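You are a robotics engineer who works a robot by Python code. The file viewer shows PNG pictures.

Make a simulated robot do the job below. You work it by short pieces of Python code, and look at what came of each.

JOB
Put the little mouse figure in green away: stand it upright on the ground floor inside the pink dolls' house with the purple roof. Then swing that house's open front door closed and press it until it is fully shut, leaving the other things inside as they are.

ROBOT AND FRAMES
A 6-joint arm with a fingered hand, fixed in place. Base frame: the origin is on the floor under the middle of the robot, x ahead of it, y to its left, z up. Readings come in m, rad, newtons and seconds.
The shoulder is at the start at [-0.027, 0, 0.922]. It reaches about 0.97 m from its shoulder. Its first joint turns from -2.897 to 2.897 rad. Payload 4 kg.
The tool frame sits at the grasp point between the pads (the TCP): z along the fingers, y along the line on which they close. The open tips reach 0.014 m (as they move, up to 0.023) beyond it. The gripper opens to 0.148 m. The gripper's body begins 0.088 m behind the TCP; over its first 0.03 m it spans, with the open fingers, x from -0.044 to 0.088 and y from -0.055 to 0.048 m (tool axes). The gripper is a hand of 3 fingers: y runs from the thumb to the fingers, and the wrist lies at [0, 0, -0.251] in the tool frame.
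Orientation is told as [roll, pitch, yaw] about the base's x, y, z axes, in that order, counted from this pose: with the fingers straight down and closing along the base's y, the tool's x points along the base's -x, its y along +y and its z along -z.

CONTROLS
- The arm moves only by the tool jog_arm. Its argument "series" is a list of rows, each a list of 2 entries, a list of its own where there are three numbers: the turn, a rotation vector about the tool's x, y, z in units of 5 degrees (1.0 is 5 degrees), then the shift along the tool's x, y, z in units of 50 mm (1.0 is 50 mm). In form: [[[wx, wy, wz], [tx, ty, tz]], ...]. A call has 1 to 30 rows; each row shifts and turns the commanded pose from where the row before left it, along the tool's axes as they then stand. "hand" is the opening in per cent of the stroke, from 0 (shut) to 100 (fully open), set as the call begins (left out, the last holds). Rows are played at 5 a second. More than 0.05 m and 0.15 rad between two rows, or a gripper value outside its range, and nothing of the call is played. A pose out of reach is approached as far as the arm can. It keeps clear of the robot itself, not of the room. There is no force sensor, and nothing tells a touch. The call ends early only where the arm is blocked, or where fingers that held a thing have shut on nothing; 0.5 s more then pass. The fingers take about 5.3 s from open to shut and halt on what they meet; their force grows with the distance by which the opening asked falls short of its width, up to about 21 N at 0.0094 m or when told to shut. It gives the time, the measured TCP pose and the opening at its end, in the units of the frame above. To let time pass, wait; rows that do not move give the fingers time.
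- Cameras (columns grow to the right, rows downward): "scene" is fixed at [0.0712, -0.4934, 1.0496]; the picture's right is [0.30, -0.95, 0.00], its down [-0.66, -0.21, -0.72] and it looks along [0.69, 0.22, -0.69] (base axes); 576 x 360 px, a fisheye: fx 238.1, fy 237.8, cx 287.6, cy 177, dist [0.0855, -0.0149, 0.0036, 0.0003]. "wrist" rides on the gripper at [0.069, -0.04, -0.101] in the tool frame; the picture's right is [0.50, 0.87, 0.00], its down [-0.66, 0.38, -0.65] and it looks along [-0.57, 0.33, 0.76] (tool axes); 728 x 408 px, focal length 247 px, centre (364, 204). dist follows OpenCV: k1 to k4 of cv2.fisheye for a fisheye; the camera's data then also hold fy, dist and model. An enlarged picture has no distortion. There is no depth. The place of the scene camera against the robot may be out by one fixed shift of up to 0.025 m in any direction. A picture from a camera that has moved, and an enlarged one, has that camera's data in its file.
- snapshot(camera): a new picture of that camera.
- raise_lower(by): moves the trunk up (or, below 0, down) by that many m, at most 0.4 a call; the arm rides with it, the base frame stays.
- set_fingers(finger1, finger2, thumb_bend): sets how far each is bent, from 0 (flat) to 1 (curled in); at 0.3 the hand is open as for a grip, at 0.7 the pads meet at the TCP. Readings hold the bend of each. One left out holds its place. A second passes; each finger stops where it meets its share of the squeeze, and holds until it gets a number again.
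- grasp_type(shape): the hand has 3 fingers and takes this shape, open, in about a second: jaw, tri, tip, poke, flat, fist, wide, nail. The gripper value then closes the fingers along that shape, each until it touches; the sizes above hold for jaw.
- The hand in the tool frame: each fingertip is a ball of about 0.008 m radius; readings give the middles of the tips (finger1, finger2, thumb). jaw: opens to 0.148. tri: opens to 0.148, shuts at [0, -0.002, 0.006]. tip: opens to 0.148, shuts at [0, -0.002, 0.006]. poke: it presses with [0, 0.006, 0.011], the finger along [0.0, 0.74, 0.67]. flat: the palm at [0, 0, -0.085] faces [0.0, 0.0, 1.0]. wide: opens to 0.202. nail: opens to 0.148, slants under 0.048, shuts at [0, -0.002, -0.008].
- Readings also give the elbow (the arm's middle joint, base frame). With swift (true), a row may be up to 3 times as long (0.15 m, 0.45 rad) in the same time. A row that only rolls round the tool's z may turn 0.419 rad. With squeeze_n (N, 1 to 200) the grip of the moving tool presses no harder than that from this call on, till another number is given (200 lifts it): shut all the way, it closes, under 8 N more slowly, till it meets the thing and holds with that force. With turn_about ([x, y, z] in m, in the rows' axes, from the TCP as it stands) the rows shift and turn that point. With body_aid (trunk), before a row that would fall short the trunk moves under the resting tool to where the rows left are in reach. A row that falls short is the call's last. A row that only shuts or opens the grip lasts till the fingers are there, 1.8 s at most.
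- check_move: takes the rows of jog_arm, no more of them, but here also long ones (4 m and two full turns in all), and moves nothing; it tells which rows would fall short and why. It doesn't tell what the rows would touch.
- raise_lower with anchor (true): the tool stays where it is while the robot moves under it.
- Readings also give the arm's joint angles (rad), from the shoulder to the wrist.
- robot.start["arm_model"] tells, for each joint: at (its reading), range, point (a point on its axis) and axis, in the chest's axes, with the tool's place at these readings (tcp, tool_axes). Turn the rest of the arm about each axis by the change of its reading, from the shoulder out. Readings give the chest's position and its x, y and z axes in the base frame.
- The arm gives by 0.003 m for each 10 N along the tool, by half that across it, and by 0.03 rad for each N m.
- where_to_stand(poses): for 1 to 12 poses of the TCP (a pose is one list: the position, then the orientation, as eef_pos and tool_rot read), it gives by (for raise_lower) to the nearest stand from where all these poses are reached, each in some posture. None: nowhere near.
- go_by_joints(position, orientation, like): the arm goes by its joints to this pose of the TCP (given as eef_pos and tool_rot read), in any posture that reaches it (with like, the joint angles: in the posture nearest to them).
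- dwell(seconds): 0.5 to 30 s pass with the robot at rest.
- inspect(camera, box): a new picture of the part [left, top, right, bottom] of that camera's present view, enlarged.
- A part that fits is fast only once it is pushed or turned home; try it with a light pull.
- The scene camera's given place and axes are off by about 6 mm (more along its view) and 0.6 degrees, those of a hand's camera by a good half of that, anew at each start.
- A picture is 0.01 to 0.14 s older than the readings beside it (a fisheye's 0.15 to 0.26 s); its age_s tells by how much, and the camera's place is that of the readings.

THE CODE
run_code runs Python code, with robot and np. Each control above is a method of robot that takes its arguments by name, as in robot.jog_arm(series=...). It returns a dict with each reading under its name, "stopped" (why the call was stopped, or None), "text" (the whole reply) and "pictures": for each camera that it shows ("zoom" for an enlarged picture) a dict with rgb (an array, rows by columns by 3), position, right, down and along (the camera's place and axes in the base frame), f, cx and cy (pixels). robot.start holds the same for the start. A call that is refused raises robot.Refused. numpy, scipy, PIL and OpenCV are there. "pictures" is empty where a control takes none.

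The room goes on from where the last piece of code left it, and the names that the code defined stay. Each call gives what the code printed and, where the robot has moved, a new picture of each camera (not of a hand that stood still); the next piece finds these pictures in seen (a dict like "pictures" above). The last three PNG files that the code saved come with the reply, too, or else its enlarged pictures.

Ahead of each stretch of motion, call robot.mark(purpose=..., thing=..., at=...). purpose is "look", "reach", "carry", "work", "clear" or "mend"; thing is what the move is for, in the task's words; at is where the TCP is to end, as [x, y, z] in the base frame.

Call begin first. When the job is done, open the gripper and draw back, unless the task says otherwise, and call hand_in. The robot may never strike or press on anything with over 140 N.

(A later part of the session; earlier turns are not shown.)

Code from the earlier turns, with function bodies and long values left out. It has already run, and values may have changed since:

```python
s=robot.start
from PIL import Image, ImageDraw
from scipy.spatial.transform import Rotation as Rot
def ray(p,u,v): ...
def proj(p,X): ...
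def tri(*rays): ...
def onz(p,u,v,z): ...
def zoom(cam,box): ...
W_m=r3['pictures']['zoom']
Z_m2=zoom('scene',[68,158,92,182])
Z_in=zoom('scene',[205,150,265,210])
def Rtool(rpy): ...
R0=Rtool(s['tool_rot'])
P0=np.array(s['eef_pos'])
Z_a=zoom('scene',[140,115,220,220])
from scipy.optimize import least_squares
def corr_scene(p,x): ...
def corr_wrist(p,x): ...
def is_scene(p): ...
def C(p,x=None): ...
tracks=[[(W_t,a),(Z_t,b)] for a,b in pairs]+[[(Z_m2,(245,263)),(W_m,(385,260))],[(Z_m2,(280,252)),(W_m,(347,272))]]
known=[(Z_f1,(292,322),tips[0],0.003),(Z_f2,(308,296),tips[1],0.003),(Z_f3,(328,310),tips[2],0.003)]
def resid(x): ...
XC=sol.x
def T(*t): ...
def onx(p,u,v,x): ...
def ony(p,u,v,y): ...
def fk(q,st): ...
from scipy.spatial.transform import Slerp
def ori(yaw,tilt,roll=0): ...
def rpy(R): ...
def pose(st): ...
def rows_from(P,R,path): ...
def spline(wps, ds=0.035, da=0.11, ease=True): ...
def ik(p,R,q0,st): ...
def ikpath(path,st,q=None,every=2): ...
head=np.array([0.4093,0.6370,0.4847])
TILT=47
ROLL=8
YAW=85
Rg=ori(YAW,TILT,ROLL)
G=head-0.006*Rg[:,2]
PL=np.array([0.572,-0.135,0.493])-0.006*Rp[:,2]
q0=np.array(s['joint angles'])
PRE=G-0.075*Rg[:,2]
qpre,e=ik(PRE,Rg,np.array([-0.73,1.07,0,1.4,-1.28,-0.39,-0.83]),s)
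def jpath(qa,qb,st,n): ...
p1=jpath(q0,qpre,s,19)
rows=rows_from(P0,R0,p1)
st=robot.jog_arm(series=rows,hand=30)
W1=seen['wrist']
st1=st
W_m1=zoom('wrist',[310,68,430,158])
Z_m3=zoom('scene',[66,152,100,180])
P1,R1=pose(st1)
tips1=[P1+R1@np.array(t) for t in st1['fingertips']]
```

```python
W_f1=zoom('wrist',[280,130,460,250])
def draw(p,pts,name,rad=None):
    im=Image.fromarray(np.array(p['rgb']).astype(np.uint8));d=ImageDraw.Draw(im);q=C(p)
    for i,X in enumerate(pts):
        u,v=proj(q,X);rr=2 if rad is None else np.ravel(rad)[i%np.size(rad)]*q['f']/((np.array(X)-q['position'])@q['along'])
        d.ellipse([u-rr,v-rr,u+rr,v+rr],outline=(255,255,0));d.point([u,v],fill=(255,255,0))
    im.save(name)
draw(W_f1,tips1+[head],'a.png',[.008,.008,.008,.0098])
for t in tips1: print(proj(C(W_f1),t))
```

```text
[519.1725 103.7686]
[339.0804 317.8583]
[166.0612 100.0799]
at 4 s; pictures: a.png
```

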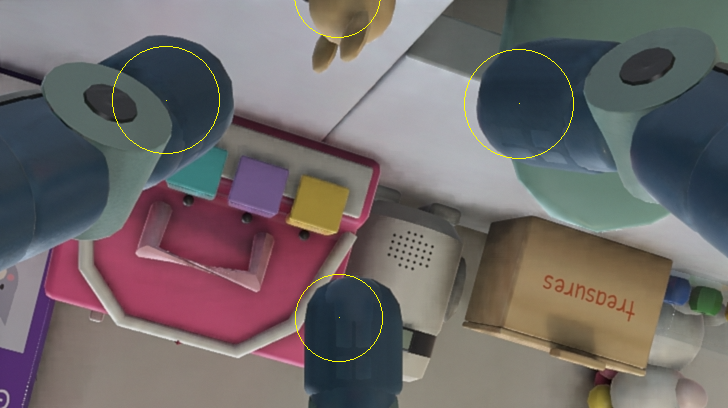

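```python
known+= [(W_f1,(533,100),tips1[0],0.0007),(W_f1,(353,320),tips1[1],0.0007),(W_f1,(177,94),tips1[2],0.0007)]
tracks[-2].append((W_m1,(348,281)));tracks[-1].append((W_m1,(295,245)))
sol=least_squares(resid,XC);XC=sol.x;print(XC,sol.cost)
head,_=T(*tracks[-2]);print('head',head,_,'nose',T(*tracks[-1]))
print('ear far',T((Z_m2,(209,225)),(W_m,(421,314)),(W_m1,(303,377))))
print('ear near',T((Z_m2,(221,238)),(W_m1,(338,363))), 'base',T((Z_m2,(313,327)),(W_m,(339,187)),(W_m1,(406,82))))
d=(head-C(W_m1)['position']);print('head r',58/W_m1['f']*(d@C(W_m1)['along']))
for uv in [(339,62),(380,41),(430,51),(472,90)]: print(onz(C(W_m1),*uv,0.449))
print(R1.T@(head-P1))
```

```text
[ 0.0021  0.0115  0.0052  0.0002  0.0009 -0.0031 -0.0015  0.0016  0.0003
 -0.0004  0.0002 -0.0006] 2.7133029310174654
head [0.4083 0.6296 0.4887] [9.396535826553525e-05, 0.0001317558146856809, 6.124835574824946e-05] nose (array([0.4182, 0.6253, 0.4876]), [0.00027249686141726006, 0.00022074868195594017, 5.7647454093713876e-05])
ear far (array([0.4109, 0.6382, 0.5042]), [0.000715046486504922, 0.0007754836167491759, 0.0006948216746245603])
ear near (array([0.4067, 0.6236, 0.5042]), [0.00024106304502789595, 0.00024106304502807203]) base (array([0.4088, 0.6301, 0.4536]), [0.0006396262926191338, 0.0011254740686209082, 0.0007133130852724531])
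head r 0.00948422671744879
[0.4195 0.6392 0.449 ]
[0.4143 0.6288 0.449 ]
[0.4062 0.6262 0.449 ]
[0.3968 0.6324 0.449 ]
[ 0.0004 -0.      0.0722]
at 4 s; pictures: none, as the robot has not moved
```

```python
def line(P,R,p,Rn,n,ease=True):
    w=np.ones(n)
    if ease and n>2: w[0]=w[-1]=.5
    ts=np.cumsum(w)/w.sum();sl=Slerp([0,1],Rot.from_matrix([R,Rn]))
    return [(P+(p-P)*t,sl(min(t,1)).as_matrix()) for t in ts]
G=head-0.006*Rg[:,2]
robot.mark(purpose='reach',thing='mouse figure in green',at=G.tolist())
tgt=G-0.004*Rg[:,2]
st=robot.jog_arm(series=rows_from(P1,R1,line(P1,R1,tgt,Rg,6)),hand=27)
print(st['text'],tgt,rpy(Rg))
st2=st;P2,R2=pose(st);tips2=[P2+R2@np.array(t) for t in st['fingertips']]
W_m2=zoom('wrist',[285,95,455,235])
print(proj(C(W_m2),head))
```

```text
time: 5.9
eef_pos: [0.4072, 0.6242, 0.495]
tool_rot: [0.151, -0.808, 1.279]
grip_width: 0.0401
shape: jaw
bend: [0.59, 0.59, 0.59]
fingertips: [[0.024, 0.0136, 0.0059], [-0.0243, 0.0144, 0.0052], [0.0001, -0.0282, 0.0062]]
joint angles: [-0.759, 1.299, 0.0, 1.059, -1.557, -0.389, -0.534]
elbow: [0.2503, 0.2544, 0.9222]
joints allow a turn about the tool's z of: [3.491, -2.443]
trunk travel left (down, up): [-0.075, 0.242]
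chest position: [-0.0573, 0.0006, 0.929]
chest axes: [[0.974, 0.0, -0.2266], [0.0, 1.0, -0.0001], [0.2266, 0.0001, 0.974]] [0.4076 0.6224 0.4955] [ 0.1482 -0.8099  1.2803]
[346.4543 241.8201]
at 6 s; pictures: scene, wrist, 029_zoom.png
```

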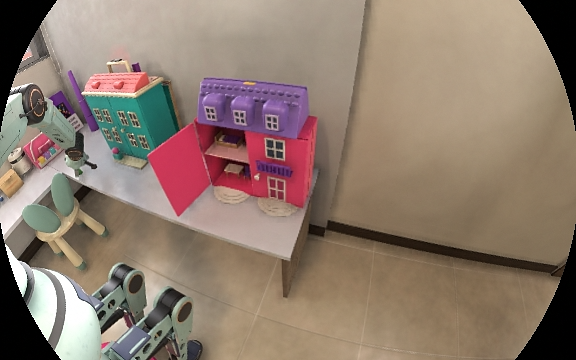

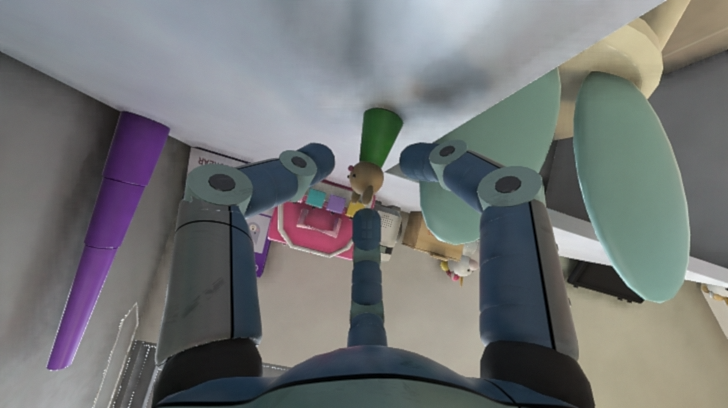

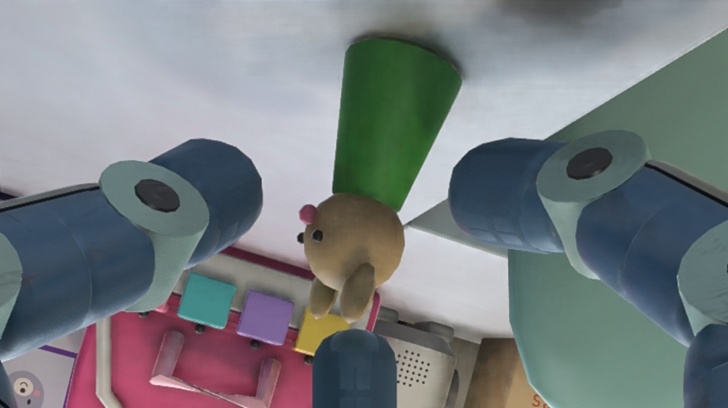

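```python
tracks[-2].append((W_m2,(354,242)));tracks[-1].append((W_m2,(308,214)))
sol=least_squares(resid,XC);XC=sol.x;print(XC,sol.cost)
head,_=T(*tracks[-2]);print('head',head,_,R2.T@(head-P2))
h2,_=T(*tracks[-2][2:]);print(h2,_,R2.T@(h2-P2))
print('r',50/W_m2['f']*((head-C(W_m2)['position'])@W_m2['along']),58/W_m1['f']*((head-C(W_m1)['position'])@W_m1['along']))
print('base',T((W_m1,(406,82)),(W_m2,(403,68))), 'ears',T((W_m1,(303,377)),(W_m2,(317,320))),T((W_m1,(338,363)),(W_m2,(349,322))))
```

```text
[ 0.0048  0.0135  0.0027  0.0029  0.0067 -0.0025 -0.0031  0.0018  0.0027
  0.0033  0.0096  0.0036] 13.48399417465257
head [0.4071 0.6325 0.4877] [0.00033059878023704824, 0.0002365326757245932, 0.00043678936660492007, 0.00038169822363574396] [-0.0002  0.0009  0.011 ]
[0.4074 0.6305 0.4883] [0.000358441635486856, 0.0003584416354869782] [0.0007 0.0003 0.0091]
r 0.00937228240881107 0.009521015125738441
base (array([0.4078, 0.6258, 0.4559]), [0.00018721872753746108, 0.0001872187275375335]) ears (array([0.4092, 0.638 , 0.5036]), [0.0005567114425473221, 0.000556711442547235]) (array([0.4055, 0.6249, 0.5033]), [0.000683066343361031, 0.0006830663433609158])
at 6 s; pictures: none, as the robot has not moved
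```

```python
Z=[[0,0,0],[0,0,0]]
st=robot.jog_arm(series=[[[0,0,0],[0.0003/.05,0.0005/.05,0.0045/.05]],Z,Z,Z,Z],hand=0,squeeze_n=4)
print(st['text'])
st3=st;P3,R3=pose(st);tips3=[P3+R3@np.array(t) for t in st['fingertips']]
W_m3=zoom('wrist',[285,95,455,235])
```

```text
time: 7.3
eef_pos: [0.4065, 0.6273, 0.4928]
tool_rot: [0.149, -0.808, 1.279]
grip_width: 0.0177
shape: jaw
bend: [0.66, 0.66, 0.64]
fingertips: [[0.0128, 0.0083, 0.0061], [-0.0128, 0.0071, 0.0061], [0.0001, -0.0179, 0.0057]]
joint angles: [-0.761, 1.311, 0.0, 1.044, -1.564, -0.387, -0.525]
elbow: [0.2513, 0.257, 0.9199]
joints allow a turn about the tool's z of: [3.491, -2.443]
trunk travel left (down, up): [-0.075, 0.242]
chest position: [-0.0574, 0.0005, 0.929]
chest axes: [[0.974, 0.0, -0.2265], [0.0, 1.0, 0.0001], [0.2265, 0.0, 0.974]]
at 7 s; pictures: scene, wrist, 032_zoom.png
```

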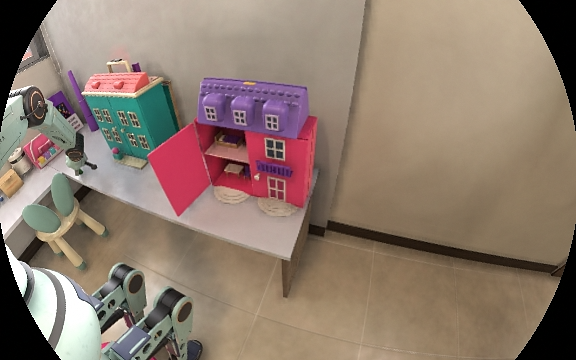

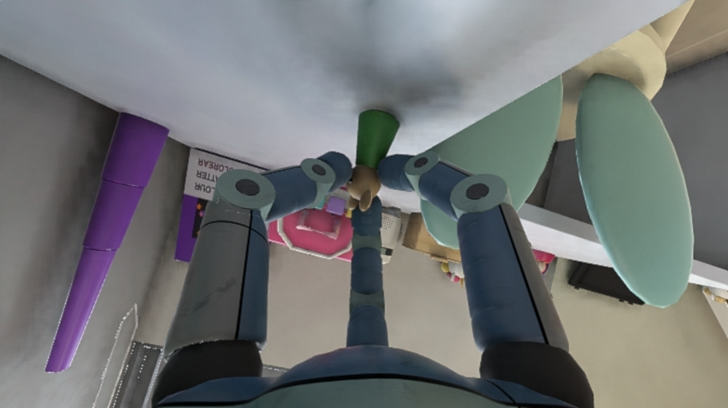

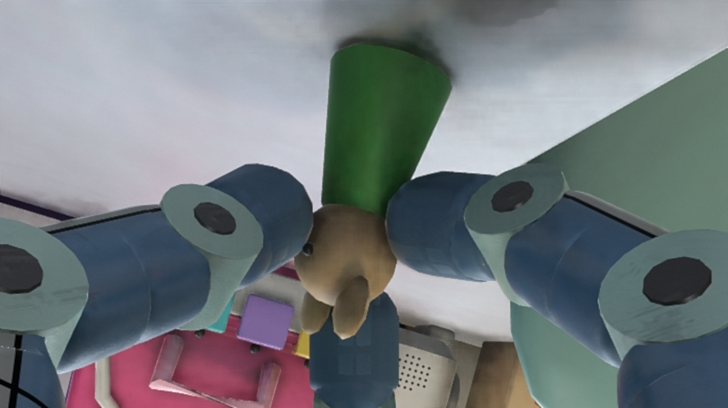

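```python
robot.mark(purpose='carry',thing='mouse figure in green',at=PL.tolist())
pl=[(P3+np.array(d),R3) for d in [(0,0,0.004),(0,0,0.014),(0.001,-0.003,0.032),(0.003,-0.010,0.052),(0.004,-0.016,0.062)]]
st=robot.jog_arm(series=rows_from(P3,R3,pl))
print(st['text'])
st4=st;P4,R4=pose(st)
W_m4=zoom('wrist',[285,95,455,235])
Z_m4=zoom('scene',[58,145,98,180])
```

```text
time: 8.6
eef_pos: [0.4112, 0.6091, 0.5547]
tool_rot: [0.149, -0.808, 1.279]
grip_width: 0.0184
shape: jaw
bend: [0.66, 0.66, 0.64]
fingertips: [[0.0136, 0.0073, 0.0064], [-0.0128, 0.0071, 0.0061], [0.0001, -0.0179, 0.0057]]
joint angles: [-0.756, 1.129, 0.0, 1.239, -1.527, -0.391, -0.567]
elbow: [0.2538, 0.2433, 0.9869]
joints allow a turn about the tool's z of: [3.491, -2.443]
trunk travel left (down, up): [-0.075, 0.242]
chest position: [-0.0574, 0.0005, 0.929]
chest axes: [[0.974, 0.0, -0.2265], [0.0, 1.0, 0.0001], [0.2265, 0.0, 0.974]]
at 9 s; pictures: scene, wrist, 035_zoom.png, 036_zoom.png
```

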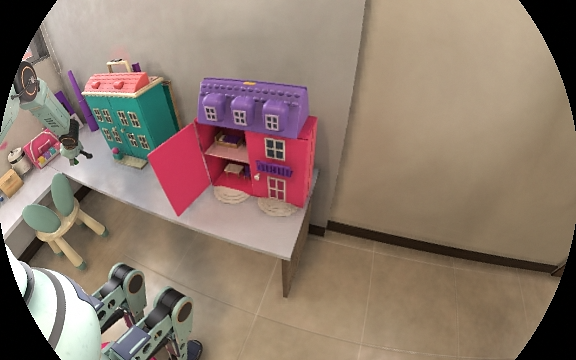

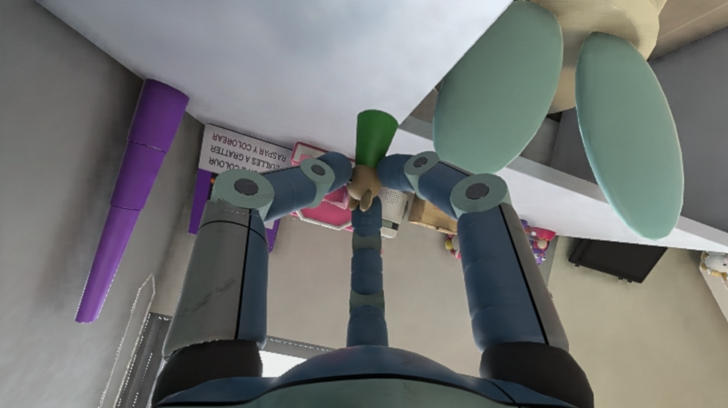

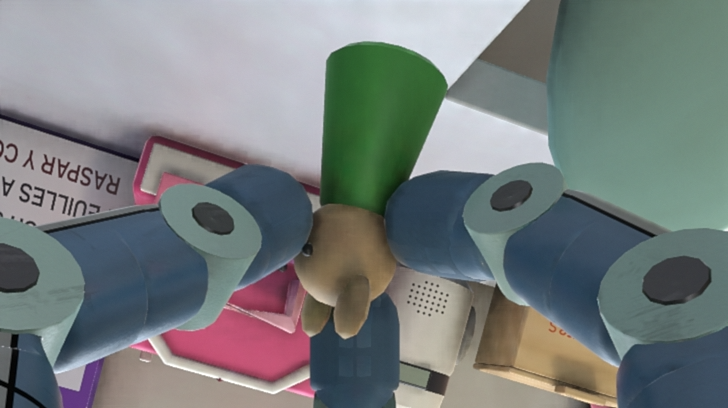

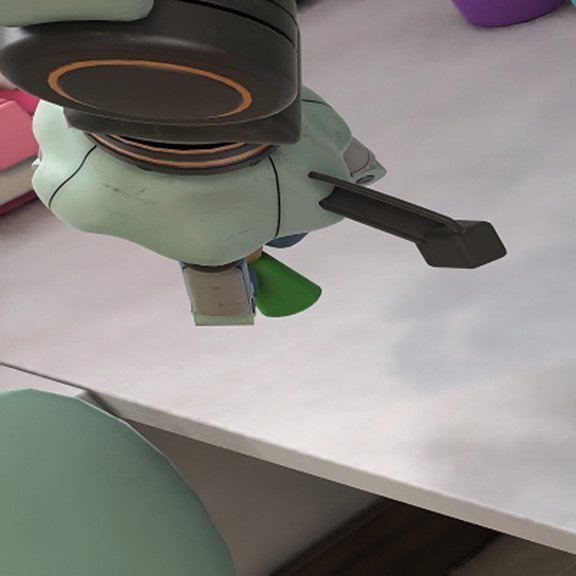

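```python
p2=spline([[*P4,YAW,TILT,ROLL],[0.425,0.48,0.635,78,TILT,ROLL],[0.44,0.28,0.73,58,TILT,ROLL],[0.45,0.08,0.795,35,TILT,ROLL],[0.45,-0.06,0.797,16,TILT,ROLL],[0.455,-0.138,0.72,2,TILT,ROLL],[0.465,-0.138,0.60,0,TILT,ROLL],[0.495,-0.135,0.535,0,TILT,ROLL]],ds=0.04)
rows=rows_from(P4,R4,p2);print(len(rows))
for p,_ in p2: print(p)
ck=robot.check_move(series=rows);print(ck['text'])
if ck['text'].startswith('every row') and len(rows)<=30:
    st=robot.jog_arm(series=rows);print(st['text'])
    st5=st;P5,R5=pose(st)
```

```text
27
[0.4132 0.5927 0.5659]
[0.417  0.5596 0.5877]
[0.4206 0.5259 0.6086]
[0.4239 0.4916 0.6286]
[0.4271 0.4567 0.6476]
[0.43   0.4214 0.666 ]
[0.4328 0.3858 0.6837]
[0.4354 0.3498 0.7006]
[0.4379 0.3134 0.7165]
[0.4402 0.2765 0.7314]
[0.4426 0.2398 0.7467]
[0.4451 0.2032 0.7624]
[0.4473 0.1662 0.7769]
[0.4491 0.1281 0.7883]
[0.45   0.0888 0.7946]
[0.45   0.0489 0.7957]
[0.45   0.0091 0.7964]
[ 0.45   -0.0308  0.7969]
[ 0.4501 -0.0704  0.7954]
[ 0.4513 -0.1044  0.7753]
[ 0.4533 -0.1299  0.7449]
[ 0.4559 -0.138   0.7068]
[ 0.4583 -0.138   0.667 ]
[ 0.4616 -0.138   0.6273]
[ 0.4678 -0.1379  0.5879]
[ 0.4846 -0.1361  0.552 ]
[ 0.495 -0.135  0.535]
every row is in reach
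fingertips at the last pose, as now bent (base frame): [[0.492, -0.125, 0.521], [0.51, -0.129, 0.54], [0.498, -0.152, 0.528]]
time: 14.5
eef_pos: [0.4956, -0.1336, 0.5344]
tool_rot: [0.145, -0.812, -0.198]
grip_width: 0.0188
shape: jaw
bend: [0.66, 0.66, 0.64]
fingertips: [[0.0136, 0.0073, 0.0064], [-0.0128, 0.0071, 0.0061], [0.0001, -0.0179, 0.0057]]
joint angles: [0.339, 0.901, 0.0, 2.103, -0.372, -0.92, -1.377]
elbow: [0.3089, -0.1059, 1.0511]
joints allow a turn about the tool's z of: [4.363, -1.571]
trunk travel left (down, up): [-0.075, 0.242]
chest position: [-0.0574, 0.0005, 0.929]
chest axes: [[0.974, 0.0, -0.2265], [0.0, 1.0, 0.0], [0.2265, 0.0, 0.974]]
at 14 s; pictures: scene, wrist
```

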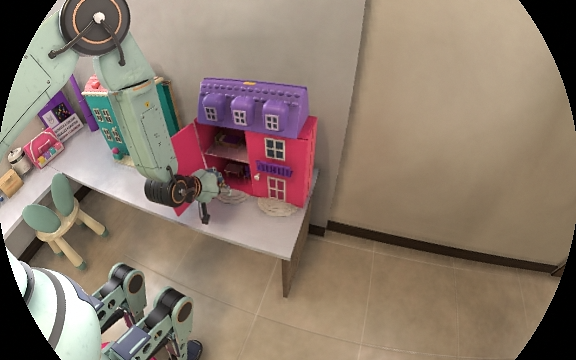

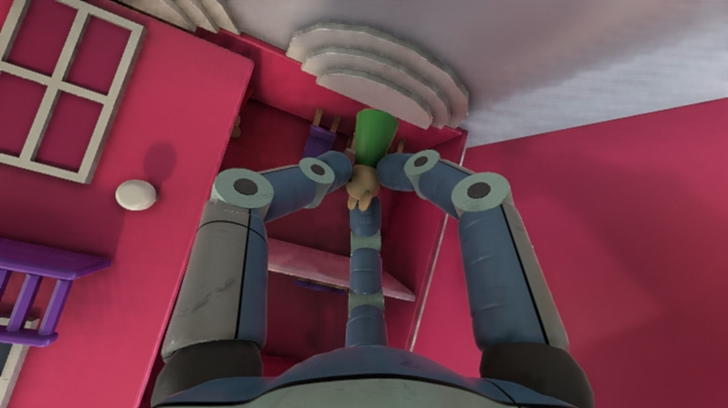

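```python
W5=seen['wrist']
W5a=zoom('wrist',[220,15,490,170])
W5b=zoom('wrist',[230,200,470,340])
Z5=zoom('scene',[185,150,265,230])
def bright(p,name,g=0.6):
    Image.fromarray((255*(np.array(p['rgb'])/255.)**g).astype(np.uint8)).save(name)
bright(W5a,'a.png');bright(W5b,'b.png');bright(Z5,'c.png',0.7)
```

```text
at 14 s; pictures: a.png, b.png, c.png
```

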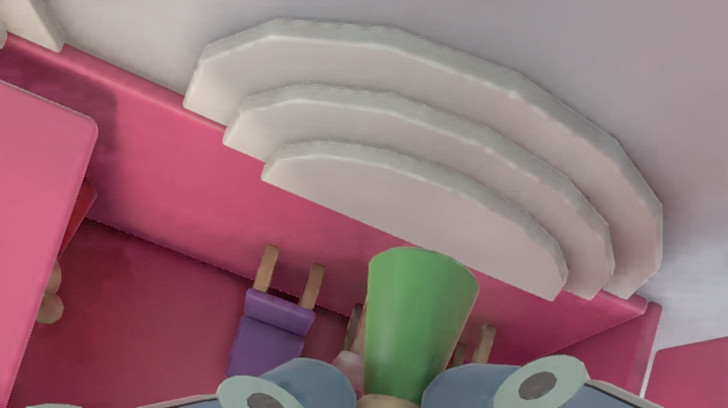

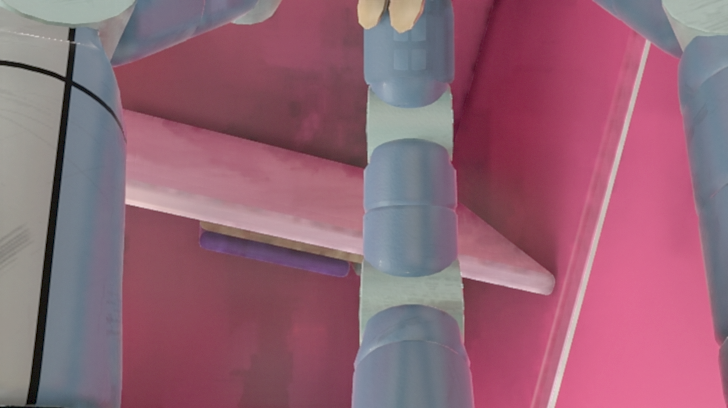

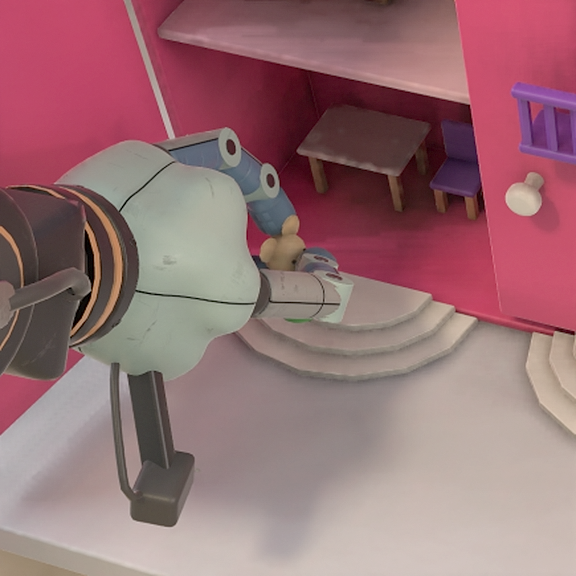

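```python
W5m=zoom('wrist',[285,95,455,235]);W5k=zoom('wrist',[100,165,180,225])
H={'topR':[(W5a,(262,179)),(Z_in,(376,394))],'topL':[(W5a,(553,301)),(Z_in,(159,341))],'midR':[(W5a,(223,143)),(Z_in,(407,409))],'midL':[(W5a,(589,300)),(Z_in,(133,343))],
'lowR':[(W5a,(184,107)),(Z_in,(438,426))],'lowL':[(W5a,(626,299)),(Z_in,(109,346))],'floorFL':[(W5a,(645,310)),(Z_in,(95,333))],'chairR':[(W5a,(272,246)),(Z_in,(431,292))],'chairL':[(W5a,(319,264)),(Z_in,(388,284))],
'tableL':[(W5a,(490,325)),(Z_in,(226,256))],'shelfFL':[(W5b,(552,286)),(Z_in,(8,42))],'rdoorBL':[(W5a,(96,122)),(Z_in,(471,416))],'knob':[(W5,(136,195)),(Z_in,(501,265))],'head':[(W5m,(346,256)),(Z5,(285,253))]}
tracks+=list(H.values())
sol=least_squares(resid,XC);XC=sol.x;print(XC,sol.cost)
for k,t in H.items(): print(k,*T(*t))
print('pick head',T(*tracks[7]), 'base',T((Z_m2,(313,327)),(W_m,(339,187)),(W_m1,(406,82))))
print('head in tool',R5.T@(T(*H['head'])[0]-P5))
```

```text
[ 0.0115  0.0059  0.0097 -0.0009  0.0061  0.0059 -0.0028  0.0013  0.0009
 -0.0015  0.0073 -0.0005] 22.40403334016954
topR [ 0.5509 -0.1788  0.4643] [0.00021236784984675965, 0.00021236784984670484]
topL [ 0.55   -0.0883  0.4646] [1.676310600424304e-05, 1.6763106004238816e-05]
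midR [ 0.5513 -0.1908  0.4593] [4.591716302910587e-06, 4.5917163028864925e-06]
midL [ 0.5494 -0.0769  0.4603] [0.00034904261206649973, 0.00034904261206649935]
lowR [ 0.5512 -0.2027  0.4543] [0.0002923044114896325, 0.00029230441148979163]
lowL [ 0.549  -0.0652  0.4554] [0.00012568431189679405, 0.00012568431189676318]
floorFL [ 0.5556 -0.054   0.4526] [0.00021554896942568784, 0.0002155489694256609]
chairR [ 0.613  -0.1723  0.4565] [0.00010018266806887465, 0.00010018266806883784]
chairL [ 0.6115 -0.1544  0.4569] [0.00016549232996852027, 0.0001654923299684376]
tableL [ 0.6067 -0.0853  0.4563] [0.0004682436627490749, 0.0004682436627491805]
shelfFL [ 0.5565 -0.0562  0.597 ] [4.413832493289154e-05, 4.413832493314794e-05]
rdoorBL [ 0.5475 -0.2196  0.4693] [6.590701283522422e-05, 6.590701283521496e-05]
knob [ 0.5325 -0.2475  0.5691] [7.350292756354654e-05, 7.350292756352753e-05]
head [ 0.5027 -0.1368  0.5289] [9.608667078000458e-05, 9.608667077997692e-05]
pick head (array([0.4072, 0.6331, 0.4875]), [0.0009398770101433751, 0.000788509716524075, 0.0005699470479017804, 0.0005861391195006297]) base (array([0.4083, 0.6357, 0.4506]), [0.0010541597970880074, 0.0017614588764128653, 0.0007918083859409129])
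head in tool [-0.0012 -0.0031  0.009 ]
at 14 s; pictures: 044_zoom.png, 045_zoom.png
```

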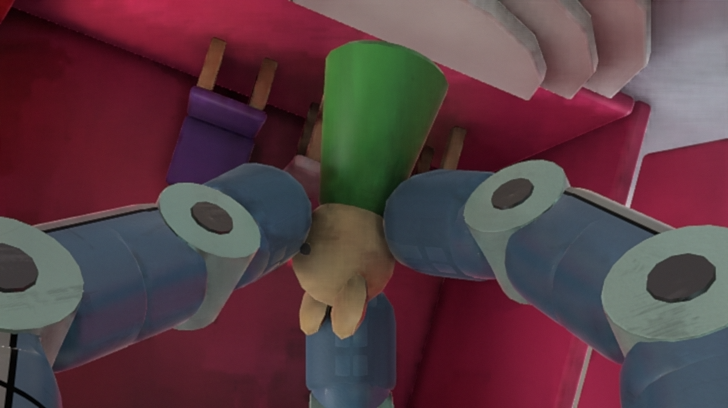

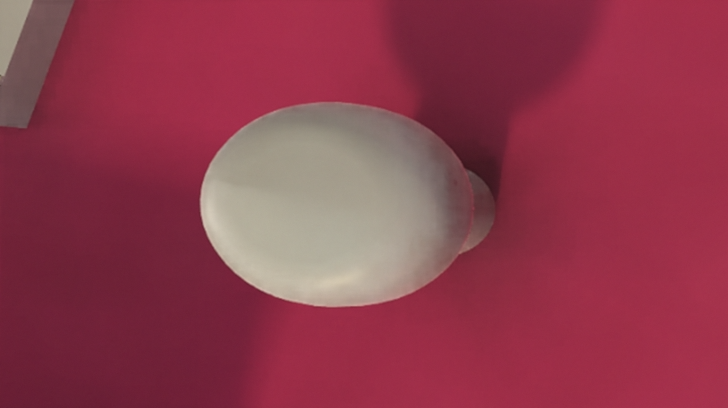

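```python
def to_tool(p,uv,P,R):
    o,d=ray(C(p),*uv);return R.T@(o-P),R.T@d
def fingerpt(p,uv,ang,side,P,R):
    o,d=to_tool(p,uv,P,R);e=np.array([np.cos(ang),np.sin(ang),0]);n=np.array([-e[1],e[0],0])
    X=o+d*(side-o@n)/(d@n);return X@e,X[2]
print('f1 knuckle',fingerpt(W5,(479,191),np.radians(30),-0.0105,P5,R5),'distal',fingerpt(W5,(421,161),np.radians(30),-0.009,P5,R5))
print('th knuckle',fingerpt(W5,(245,186),np.radians(-90),0.0105,P5,R5),'distal',fingerpt(W5,(318,169),np.radians(-90),0.009,P5,R5))
print('f2 knuckle',fingerpt(Z5,(230,148),np.radians(150),0.0105,P5,R5),'distal',fingerpt(Z5,(270,181),np.radians(150),0.009,P5,R5))
hd=P5+R5@np.array([0,-0.0008,0.0062])
ring=[hd+np.array([0.012*np.cos(a),0.012*np.sin(a),-0.036]) for a in np.linspace(0,2*np.pi,24)]
draw(W5m,ring+[hd],'a.png',[0.0003]*24+[0.0095])
print(onx(C(Z_in),196,200,0.602),onx(C(Z_in),331,230,0.602))
```

```text
f1 knuckle (np.float64(0.04429209852066099), np.float64(-0.03784029074249576)) distal (np.float64(0.030212982150866333), np.float64(-0.005742819815201708))
th knuckle (np.float64(0.05138457922874601), np.float64(-0.04011763344833161)) distal (np.float64(0.031060127829117597), np.float64(-0.012965541510493783))
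f2 knuckle (np.float64(0.04610093244154452), np.float64(-0.03737135662497992)) distal (np.float64(0.0321549924938896), np.float64(-0.004639679399146779))
[ 0.602  -0.081   0.4902] [ 0.602  -0.1394  0.4909]
at 14 s; pictures: a.png
```

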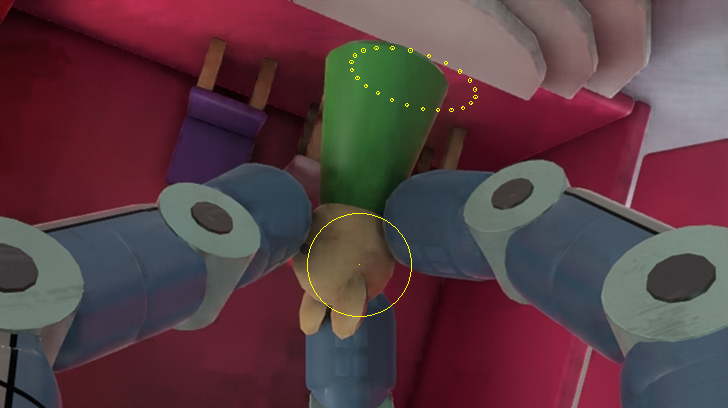

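```python
PL=np.array([0.5705,-0.138,0.4988])
robot.mark(purpose='carry',thing='mouse figure in green',at=PL.tolist())
RX=lambda a:Rot.from_euler('x',a,degrees=True).as_matrix()
wp=[(0.503,-0.134,0.531,48,.5),(0.517,-0.135,0.525,50,1),(0.532,-0.136,0.519,52,1.5),(0.546,-0.137,0.5155,53,2),(0.557,-0.138,0.5135,52.5,2.5),(0.564,-0.138,0.510,51,3),(0.568,-0.138,0.506,49.5,3),(0.570,-0.138,0.503,48,3)]
pp=[(np.array(w[:3]),RX(w[4])@ori(0,w[3],ROLL)) for w in wp]
st=robot.jog_arm(series=rows_from(P5,R5,pp));print(st['text'])
st6=st;P6,R6=pose(st)
W6=zoom('wrist',[285,75,455,215]);Z6=zoom('scene',[200,145,265,210])
bright(W6,'a.png');bright(Z6,'b.png',0.7)
```

```text
time: 16.5
eef_pos: [0.5709, -0.1386, 0.5026]
tool_rot: [0.232, -0.812, -0.268]
grip_width: 0.0188
shape: jaw
bend: [0.66, 0.66, 0.64]
fingertips: [[0.0136, 0.0073, 0.0064], [-0.0128, 0.0071, 0.0061], [0.0001, -0.0179, 0.0057]]
joint angles: [0.311, 1.016, 0.0, 1.815, -0.44, -0.778, -1.218]
elbow: [0.3235, -0.1031, 1.0105]
joints allow a turn about the tool's z of: [4.189, -1.745]
trunk travel left (down, up): [-0.075, 0.242]
chest position: [-0.0574, 0.0005, 0.929]
chest axes: [[0.974, 0.0, -0.2265], [0.0, 1.0, 0.0], [0.2265, 0.0, 0.974]]
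at 16 s; pictures: scene, wrist, a.png, b.png
```

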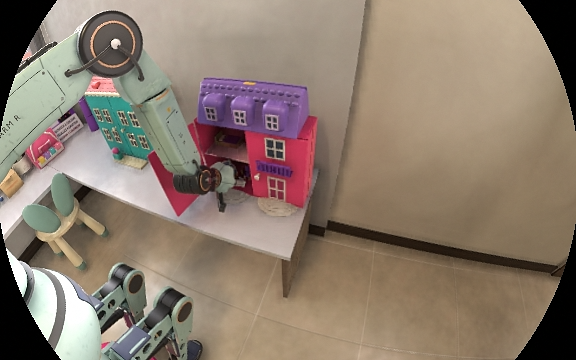

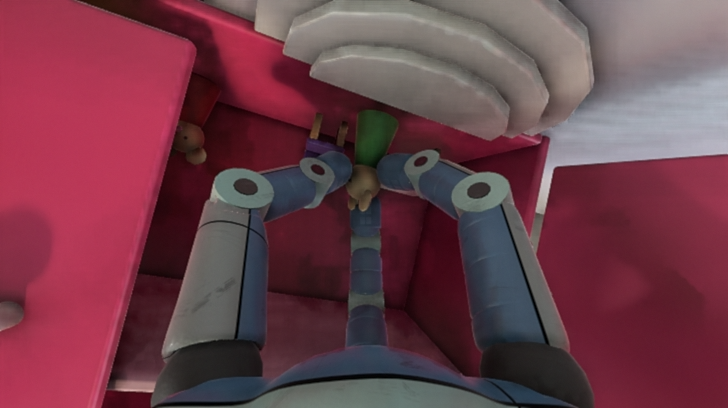

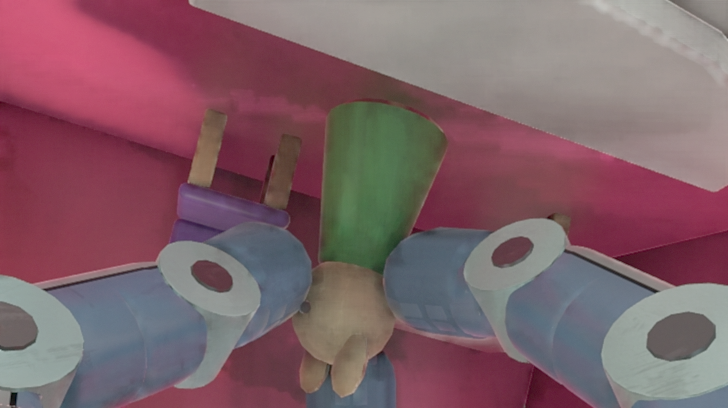

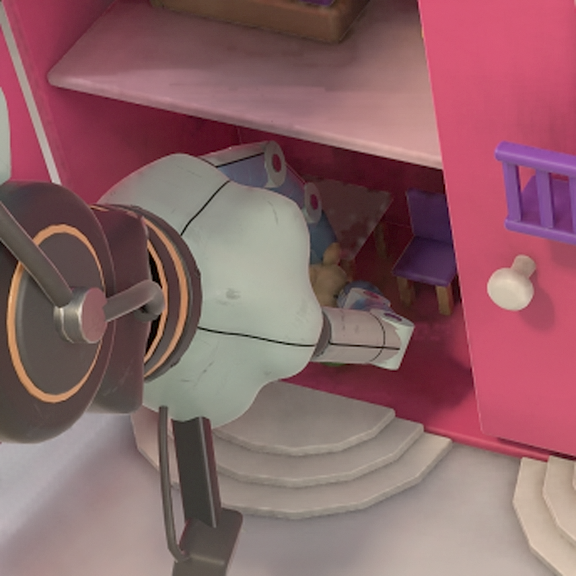

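```python
W6f=seen['wrist']
print('chairR',T(*H['chairR'],(W6,(216,112))),T(H['chairR'][0],(W6,(216,112))))
print('chairL',T(*H['chairL'],(W6,(291,135))),T(H['chairL'][0],(W6,(291,135))))
print('topR',T(*H['topR'],(W6,(189,3))),T(H['topR'][0],(W6,(189,3))))
print('topL',T(*H['topL'],(W6,(716,191))),T(H['topL'][0],(W6,(716,191))))
print('base near edge',onx(C(W6),392,104,0.564),onx(C(W6),392,104,0.567))
```

```text
chairR (array([ 0.6132, -0.1722,  0.4563]), [0.00018373608483909017, 0.00010445215869538474, 0.00015328480392300803]) (array([ 0.6146, -0.1722,  0.4558]), [0.00015888449279333533, 0.00015888449279333043])
chairL (array([ 0.6117, -0.1544,  0.4567]), [9.09858291571955e-05, 0.000310951368708457, 0.00029596327094024615]) (array([ 0.6161, -0.1542,  0.4549]), [8.43547289820897e-05, 8.435472898200935e-05])
topR (array([ 0.5508, -0.1788,  0.4644]), [0.0001576892416680549, 0.0002856704677867208, 0.0001648619727644464]) (array([ 0.5439, -0.1783,  0.4679]), [6.601079881489986e-05, 6.601079881495709e-05])
topL (array([ 0.5502, -0.0884,  0.4645]), [0.0001229919885781752, 0.00015283805584877515, 0.00026331663195009895]) (array([ 0.5514, -0.0877,  0.464 ]), [7.20917965674906e-05, 7.209179656725633e-05])
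base near edge [ 0.564  -0.1441  0.4628] [ 0.567  -0.1434  0.4615]
at 16 s; pictures: none, as the robot has not moved
```

```python
st=robot.jog_arm(series=rows_from(P6,R6,[(P6+np.array([0,0,-0.0028]),R6),(P6+np.array([0,0,-0.0045]),R6)]));print(st['text'])
st7=st;P7,R7=pose(st)
W7=zoom('wrist',[285,75,455,215]);bright(W7,'a.png')
```

```text
time: 17.2
eef_pos: [0.5704, -0.1378, 0.4977]
tool_rot: [0.231, -0.813, -0.268]
grip_width: 0.0188
shape: jaw
bend: [0.66, 0.66, 0.64]
fingertips: [[0.0136, 0.0073, 0.0064], [-0.0137, 0.0072, 0.0064], [0.0001, -0.0179, 0.0057]]
joint angles: [0.307, 1.026, 0.0, 1.806, -0.435, -0.78, -1.222]
elbow: [0.3224, -0.1013, 1.0041]
joints allow a turn about the tool's z of: [4.189, -1.745]
trunk travel left (down, up): [-0.075, 0.242]
chest position: [-0.0574, 0.0005, 0.929]
chest axes: [[0.974, 0.0, -0.2265], [0.0, 1.0, 0.0], [0.2265, 0.0, 0.974]]
at 17 s; pictures: scene, wrist, a.png
```

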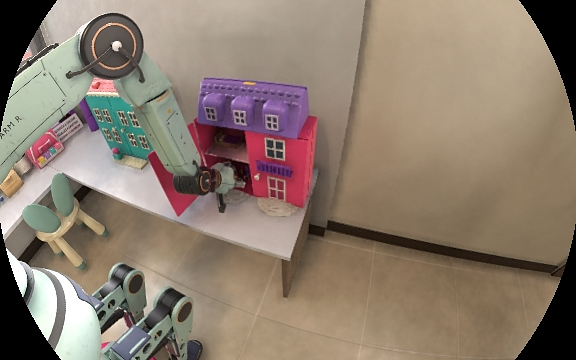

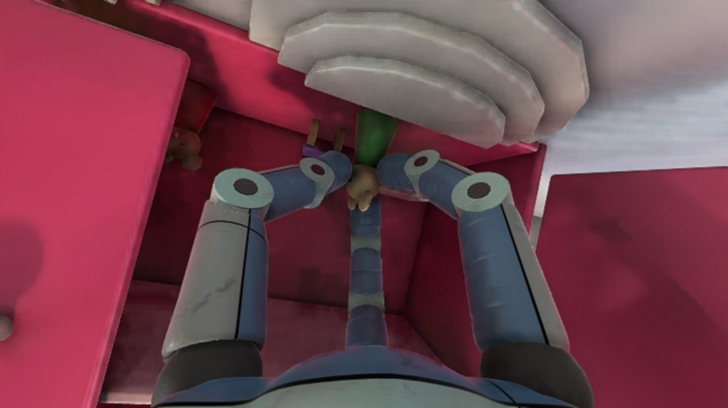

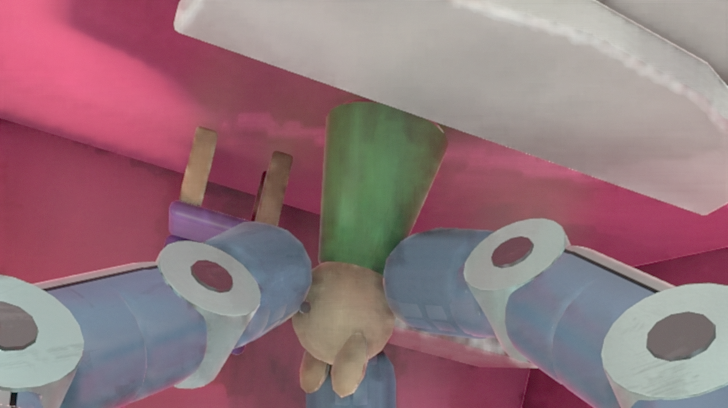

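```python
robot.mark(purpose='clear',thing='mouse figure in green',at=[0.495,-0.138,0.54])
st=robot.jog_arm(series=[Z],hand=26);print(st['text'])
st8=st;P8,R8=pose(st)
W8=zoom('wrist',[285,85,455,225]);bright(W8,'a.png')
Z8=zoom('scene',[200,145,265,210]);bright(Z8,'b.png',0.7)
print('door hinge bottom',T((W6f,(554,167)),(W5,(468,148)),(Z_a,(479,377))))
for z in (0.467,0.469): print(onz(C(Z_a),297,549,z),onz(C(Z_a),479,377,z))
for z in (0.714,0.718): print(onz(C(Z_a),109,228,z),onz(C(Z_a),117,233,z),onz(C(Z_a),371,61,z),onz(C(Z_a),378,65,z))
```

```text
time: 18.3
eef_pos: [0.5702, -0.1379, 0.4976]
tool_rot: [0.231, -0.813, -0.268]
grip_width: 0.0389
shape: jaw
bend: [0.6, 0.6, 0.59]
fingertips: [[0.0232, 0.0126, 0.0064], [-0.0245, 0.0129, 0.006], [0.0, -0.0281, 0.0057]]
joint angles: [0.307, 1.026, 0.0, 1.806, -0.435, -0.78, -1.222]
elbow: [0.3224, -0.1013, 1.0041]
joints allow a turn about the tool's z of: [4.189, -1.745]
trunk travel left (down, up): [-0.075, 0.242]
chest position: [-0.0574, 0.0005, 0.929]
chest axes: [[0.974, 0.0, -0.2265], [0.0, 1.0, 0.0], [0.2265, 0.0, 0.974]]
door hinge bottom (array([ 0.5438, -0.0529,  0.4688]), [0.0009251884637105909, 0.0006453910923936033, 0.0004437604848333451])
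[ 0.3797 -0.0233  0.467 ] [ 0.5447 -0.0518  0.467 ]
[ 0.3787 -0.0248  0.469 ] [ 0.5431 -0.0533  0.469 ]
[ 0.3849 -0.013   0.714 ] [ 0.383  -0.0195  0.714 ] [ 0.5536 -0.0414  0.714 ] [ 0.5511 -0.0478  0.714 ]
[ 0.3814 -0.0185  0.718 ] [ 0.3796 -0.0249  0.718 ] [ 0.5482 -0.0466  0.718 ] [ 0.5457 -0.0529  0.718 ]
at 18 s; pictures: scene, wrist, a.png, b.png
```

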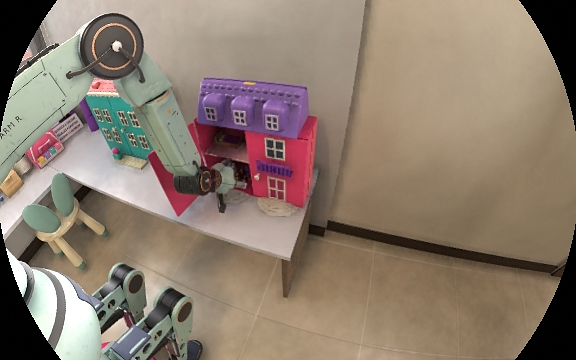

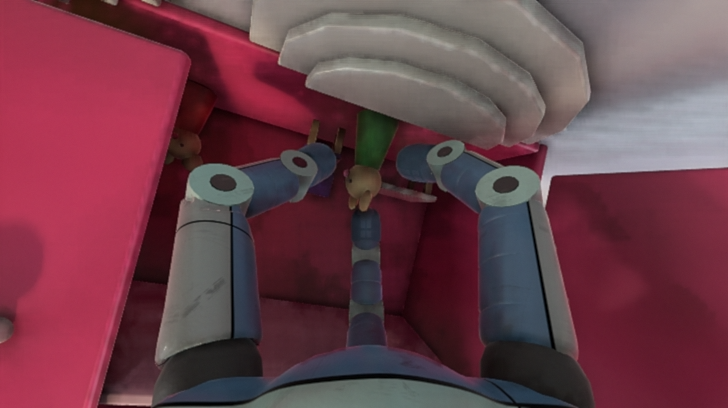

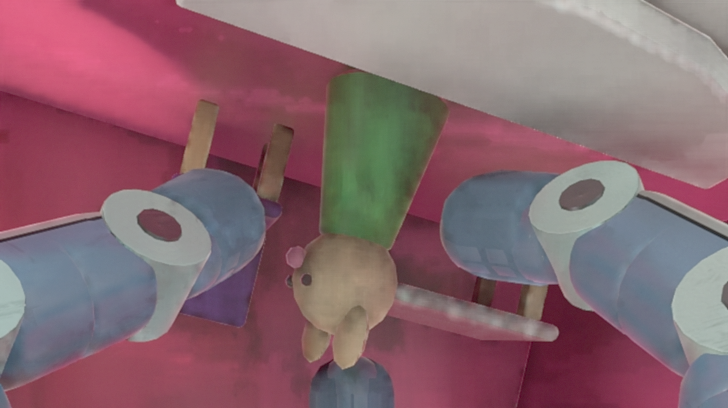

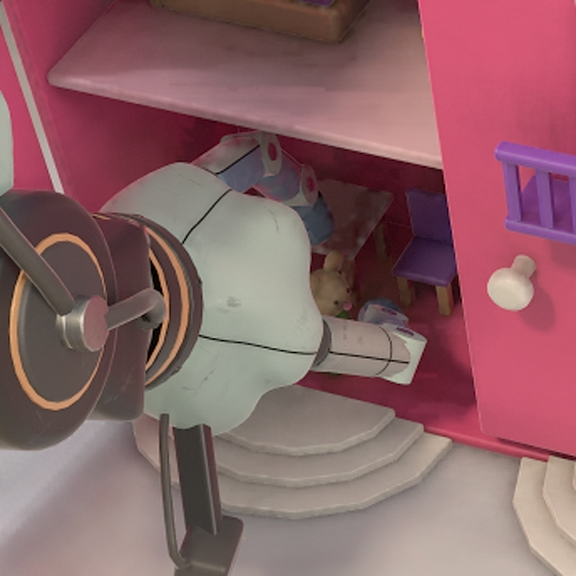

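```python
dr=np.array([-np.cos(np.radians(28)),0,np.sin(np.radians(28))])
pr=[(P8+dr*d,R8) for d in (0.006,0.018,0.035,0.055,0.075,0.088)]
robot.mark(purpose='clear',thing='mouse figure in green',at=pr[-1][0].tolist())
st=robot.jog_arm(series=rows_from(P8,R8,pr));print(st['text'])
st9=st;P9,R9=pose(st)
W9=zoom('wrist',[260,40,480,200]);bright(W9,'a.png')
Z9=zoom('scene',[205,150,265,210]);bright(Z9,'b.png',0.7)
# hand as spheres (shut)
SPH=[]
for nm,a in (('f1',30),('f2',150),('th',-90)):
    e=np.array([np.cos(np.radians(a)),np.sin(np.radians(a)),0])
    for n2,r_,z_,rad in (('tip',0.008,0.006,0.008),('dist',0.024,-0.005 if nm!='th' else -0.011,0.009),('knuck',0.042,-0.037,0.0115),('base',0.037,-0.088,0.016)):
        SPH.append((nm+n2,e*r_+[0,0,z_],rad))
SPH.append(('cam',np.array([0.069,-0.04,-0.105]),0.022))
HG=np.array([0.5495,-0.050,0])  # hinge, mid thickness
def door_axes(phi):
    a=np.radians(phi);return np.array([-np.sin(a),-np.cos(a),0]),np.array([-np.cos(a),np.sin(a),0])  # along, outward
def push_pose(phi,R,rad=0.143,z=0.68,gap=0):
    u,n=door_axes(phi)
    k=min(SPH,key=lambda s_:(R@s_[1])@n-s_[2]);off=(R@k[1])@n-k[2]
    tipc=R@np.array([0,0,0.006])
    P=HG+u*(rad-tipc@u)+n*(0.003+gap-off);P[2]=z
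    return P,k[0]
def door_ori(phi): return ori(-0.72*phi,68-10*phi/100,ROLL)
q=np.array(st['joint angles'])
for phi in (100,80,60,40,20,0):
    R=door_ori(phi);P,k=push_pose(phi,R);q,e=ik(P,R,q,st);print(phi,P,k,np.round(q,2),round(e,4),np.round(fk(q,st)[2][5],2))
```

```text
time: 19.9
eef_pos: [0.4918, -0.1403, 0.5401]
tool_rot: [0.229, -0.815, -0.268]
grip_width: 0.0392
shape: jaw
bend: [0.6, 0.6, 0.59]
fingertips: [[0.0224, 0.0141, 0.0061], [-0.0245, 0.0129, 0.006], [0.0, -0.0281, 0.0057]]
joint angles: [0.377, 0.897, 0.0, 2.108, -0.45, -0.942, -1.302]
elbow: [0.3038, -0.1171, 1.0534]
joints allow a turn about the tool's z of: [4.189, -1.571]
trunk travel left (down, up): [-0.075, 0.242]
chest position: [-0.0574, 0.0005, 0.929]
chest axes: [[0.974, 0.0, -0.2265], [0.0, 1.0, 0.0], [0.2265, 0.0, 0.974]]
100 [ 0.4096 -0.0063  0.68  ] thtip [-0.47  0.65  0.    2.07  1.81 -1.16 -1.66] 0.0 [0.34 0.2  0.81]
80 [ 0.4035 -0.0571  0.68  ] thtip [-0.36  0.6   0.    2.32  1.37 -1.12 -1.46] 0.0 [0.29 0.13 0.81]
60 [ 0.4151 -0.1062  0.68  ] f2tip [-0.15  0.61  0.    2.47  0.85 -1.21 -1.32] 0.0 [0.25 0.05 0.8 ]
40 [ 0.4424 -0.1482  0.68  ] f2tip [ 0.13  0.64  0.    2.48  0.33 -1.3  -1.32] 0.0 [ 0.24 -0.04  0.79]
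20 [ 0.4824 -0.1783  0.68  ] f2tip [ 0.37  0.67  0.    2.37 -0.14 -1.27 -1.36] 0.0 [ 0.26 -0.12  0.78]
0 [ 0.5302 -0.193   0.68  ] f2tip [ 0.5   0.73  0.    2.16 -0.54 -1.2  -1.3 ] 0.0 [ 0.3  -0.19  0.77]
at 20 s; pictures: scene, wrist, a.png, b.png
```

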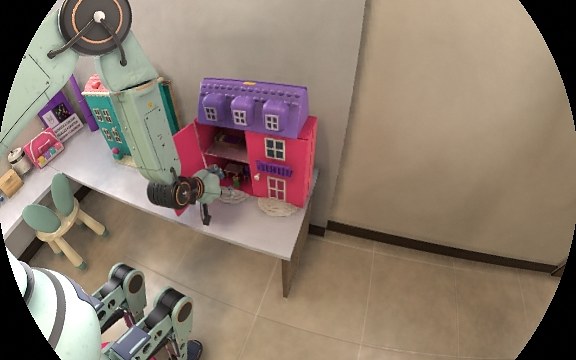

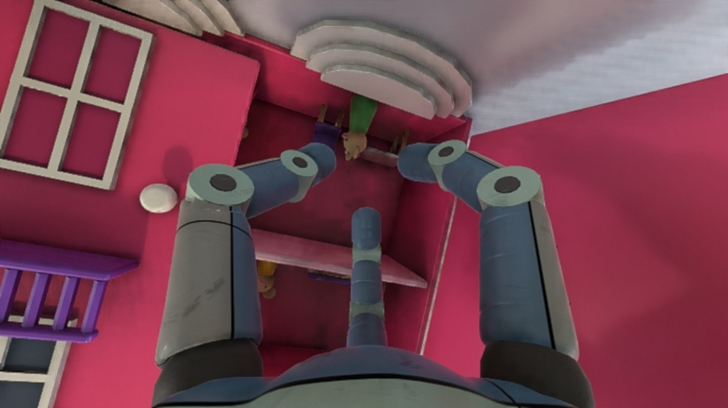

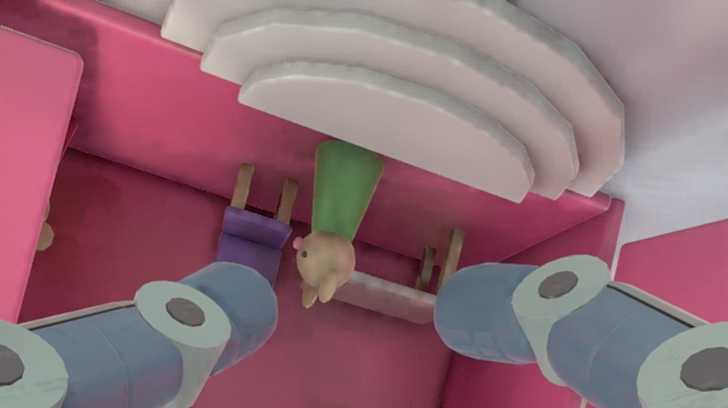

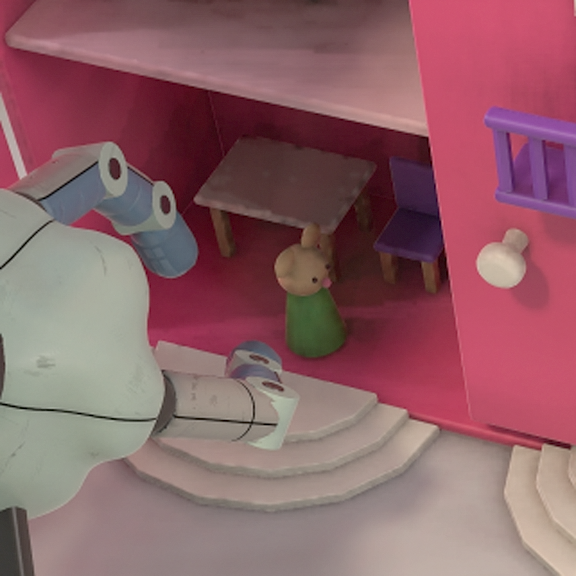

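```python
print('mouse head',T((W9,(326,260)),(Z9,(304,270))),'base',onz(C(Z9),316,337,0.456))
ARM=SPH+[('palm',np.array([0,0,-0.11]),0.055),('w1',np.array([0,0,-0.17]),0.055),('w2',np.array([0,0,-0.251]),0.065)]
def boxd(p,lo,hi): return np.linalg.norm(np.maximum(0,np.maximum(np.array(lo)-p,p-np.array(hi))))
def clear(P,R,phi):
    u,n=door_axes(phi);o=[];h=[]
    for nm,c,r_ in ARM:
        X=P+R@c;L=np.array([(X-HG)@u,(X-HG)@n,X[2]])
        o.append((round(min(boxd(L,[0,-.003,.467],[.171,.003,.719]),boxd(L,[0.035,0,.555],[.152,.026,.642]))-r_,3),nm))
        h.append((round(min(boxd(X,[.545,-.39,.717],[.67,-.05,.86]),boxd(X,[.546,-.39,.45],[.67,-.22,.72]),boxd(X,[.522,-.355,.555],[.55,-.238,.642]))-r_,3),nm))
    return min(o),min(h)
Rd=door_ori(100);Pd,_=push_pose(100,Rd,gap=0.022)
p3=spline([[*P9,0,48,ROLL],[0.455,-0.135,0.64,-2,48,ROLL],[0.43,-0.115,0.745,-14,49,ROLL],[0.417,-0.06,0.782,-34,51,ROLL],[0.412,0.0,0.77,-54,54,ROLL],[0.413,0.024,0.725,-67,57,ROLL],[*Pd,-72,58,ROLL]],ds=0.035,da=0.11)
for P,R in p3: print(P,clear(P,R,99.5))
rows=rows_from(P9,R9,p3);print(robot.check_move(series=rows)['text'])
for phi in (100,70,40,20,0):
    R=door_ori(phi);P,k=push_pose(phi,R);print(phi,clear(P,R,phi))
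```

```text
mouse head (array([ 0.5767, -0.1403,  0.4941]), [0.0010917882357509541, 0.0010917882357510244]) base [ 0.5773 -0.1396  0.456 ]
[ 0.4853 -0.1401  0.5553] ((np.float64(0.055), 'palm'), (np.float64(0.077), 'thknuck'))
[ 0.4731 -0.1389  0.586 ] ((np.float64(0.055), 'palm'), (np.float64(0.087), 'thdist'))
[ 0.4621 -0.1368  0.6171] ((np.float64(0.054), 'palm'), (np.float64(0.084), 'f2knuck'))
[ 0.4526 -0.1342  0.6487] ((np.float64(0.051), 'palm'), (np.float64(0.083), 'f2knuck'))
[ 0.4448 -0.1304  0.6806] ((np.float64(0.051), 'palm'), (np.float64(0.081), 'f2dist'))
[ 0.4378 -0.125   0.7125] ((np.float64(0.053), 'f1knuck'), (np.float64(0.086), 'f2dist'))
[ 0.4307 -0.1161  0.7428] ((np.float64(0.046), 'f1knuck'), (np.float64(0.093), 'f2dist'))
[ 0.4251 -0.1022  0.7613] ((np.float64(0.043), 'f1knuck'), (np.float64(0.098), 'f2dist'))
[ 0.4211 -0.0855  0.7738] ((np.float64(0.044), 'f1knuck'), (np.float64(0.102), 'f2dist'))
[ 0.4181 -0.0681  0.781 ] ((np.float64(0.044), 'f1dist'), (np.float64(0.104), 'f2dist'))
[ 0.4159 -0.0506  0.7817] ((np.float64(0.042), 'f1dist'), (np.float64(0.107), 'f2dist'))
[ 0.4139 -0.0316  0.7793] ((np.float64(0.041), 'f1dist'), (np.float64(0.11), 'f2dist'))
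[ 0.4125 -0.0133  0.775 ] ((np.float64(0.041), 'f1tip'), (np.float64(0.116), 'f2dist'))
[0.412  0.0018 0.769 ] ((np.float64(0.041), 'thtip'), (np.float64(0.121), 'f2dist'))
[0.4124 0.015  0.754 ] ((np.float64(0.035), 'thtip'), (np.float64(0.127), 'f2dist'))
[0.4129 0.0238 0.7285] ((np.float64(0.032), 'thtip'), (np.float64(0.131), 'f2dist'))
[0.4133 0.02   0.6959] ((np.float64(0.028), 'thtip'), (np.float64(0.128), 'f2dist'))
[0.4134 0.0153 0.68  ] ((np.float64(0.023), 'thtip'), (np.float64(0.127), 'f2dist'))
would fall short: row 8, 9 (row 8: joint 3 at its end (1 is at the shoulder); short by 0.012 m and 0.052 rad; another posture of the arm reaches the last pose; with body_aid the robot looks for a place from which the rows are in reach)
fingertips at the last pose, as now bent (base frame): [[0.428, 0.027, 0.659], [0.428, 0.001, 0.698], [0.388, 0.005, 0.673]]
100 ((np.float64(-0.0), 'thtip'), (np.float64(0.123), 'f2dist'))
70 ((np.float64(-0.0), 'f2tip'), (np.float64(0.119), 'f2dist'))
40 ((np.float64(-0.0), 'f2tip'), (np.float64(0.086), 'f2dist'))
20 ((np.float64(-0.0), 'f2tip'), (np.float64(0.049), 'f2dist'))
0 ((np.float64(-0.0), 'f2tip'), (np.float64(0.009), 'f2dist'))
at 20 s; pictures: scene, wrist
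```

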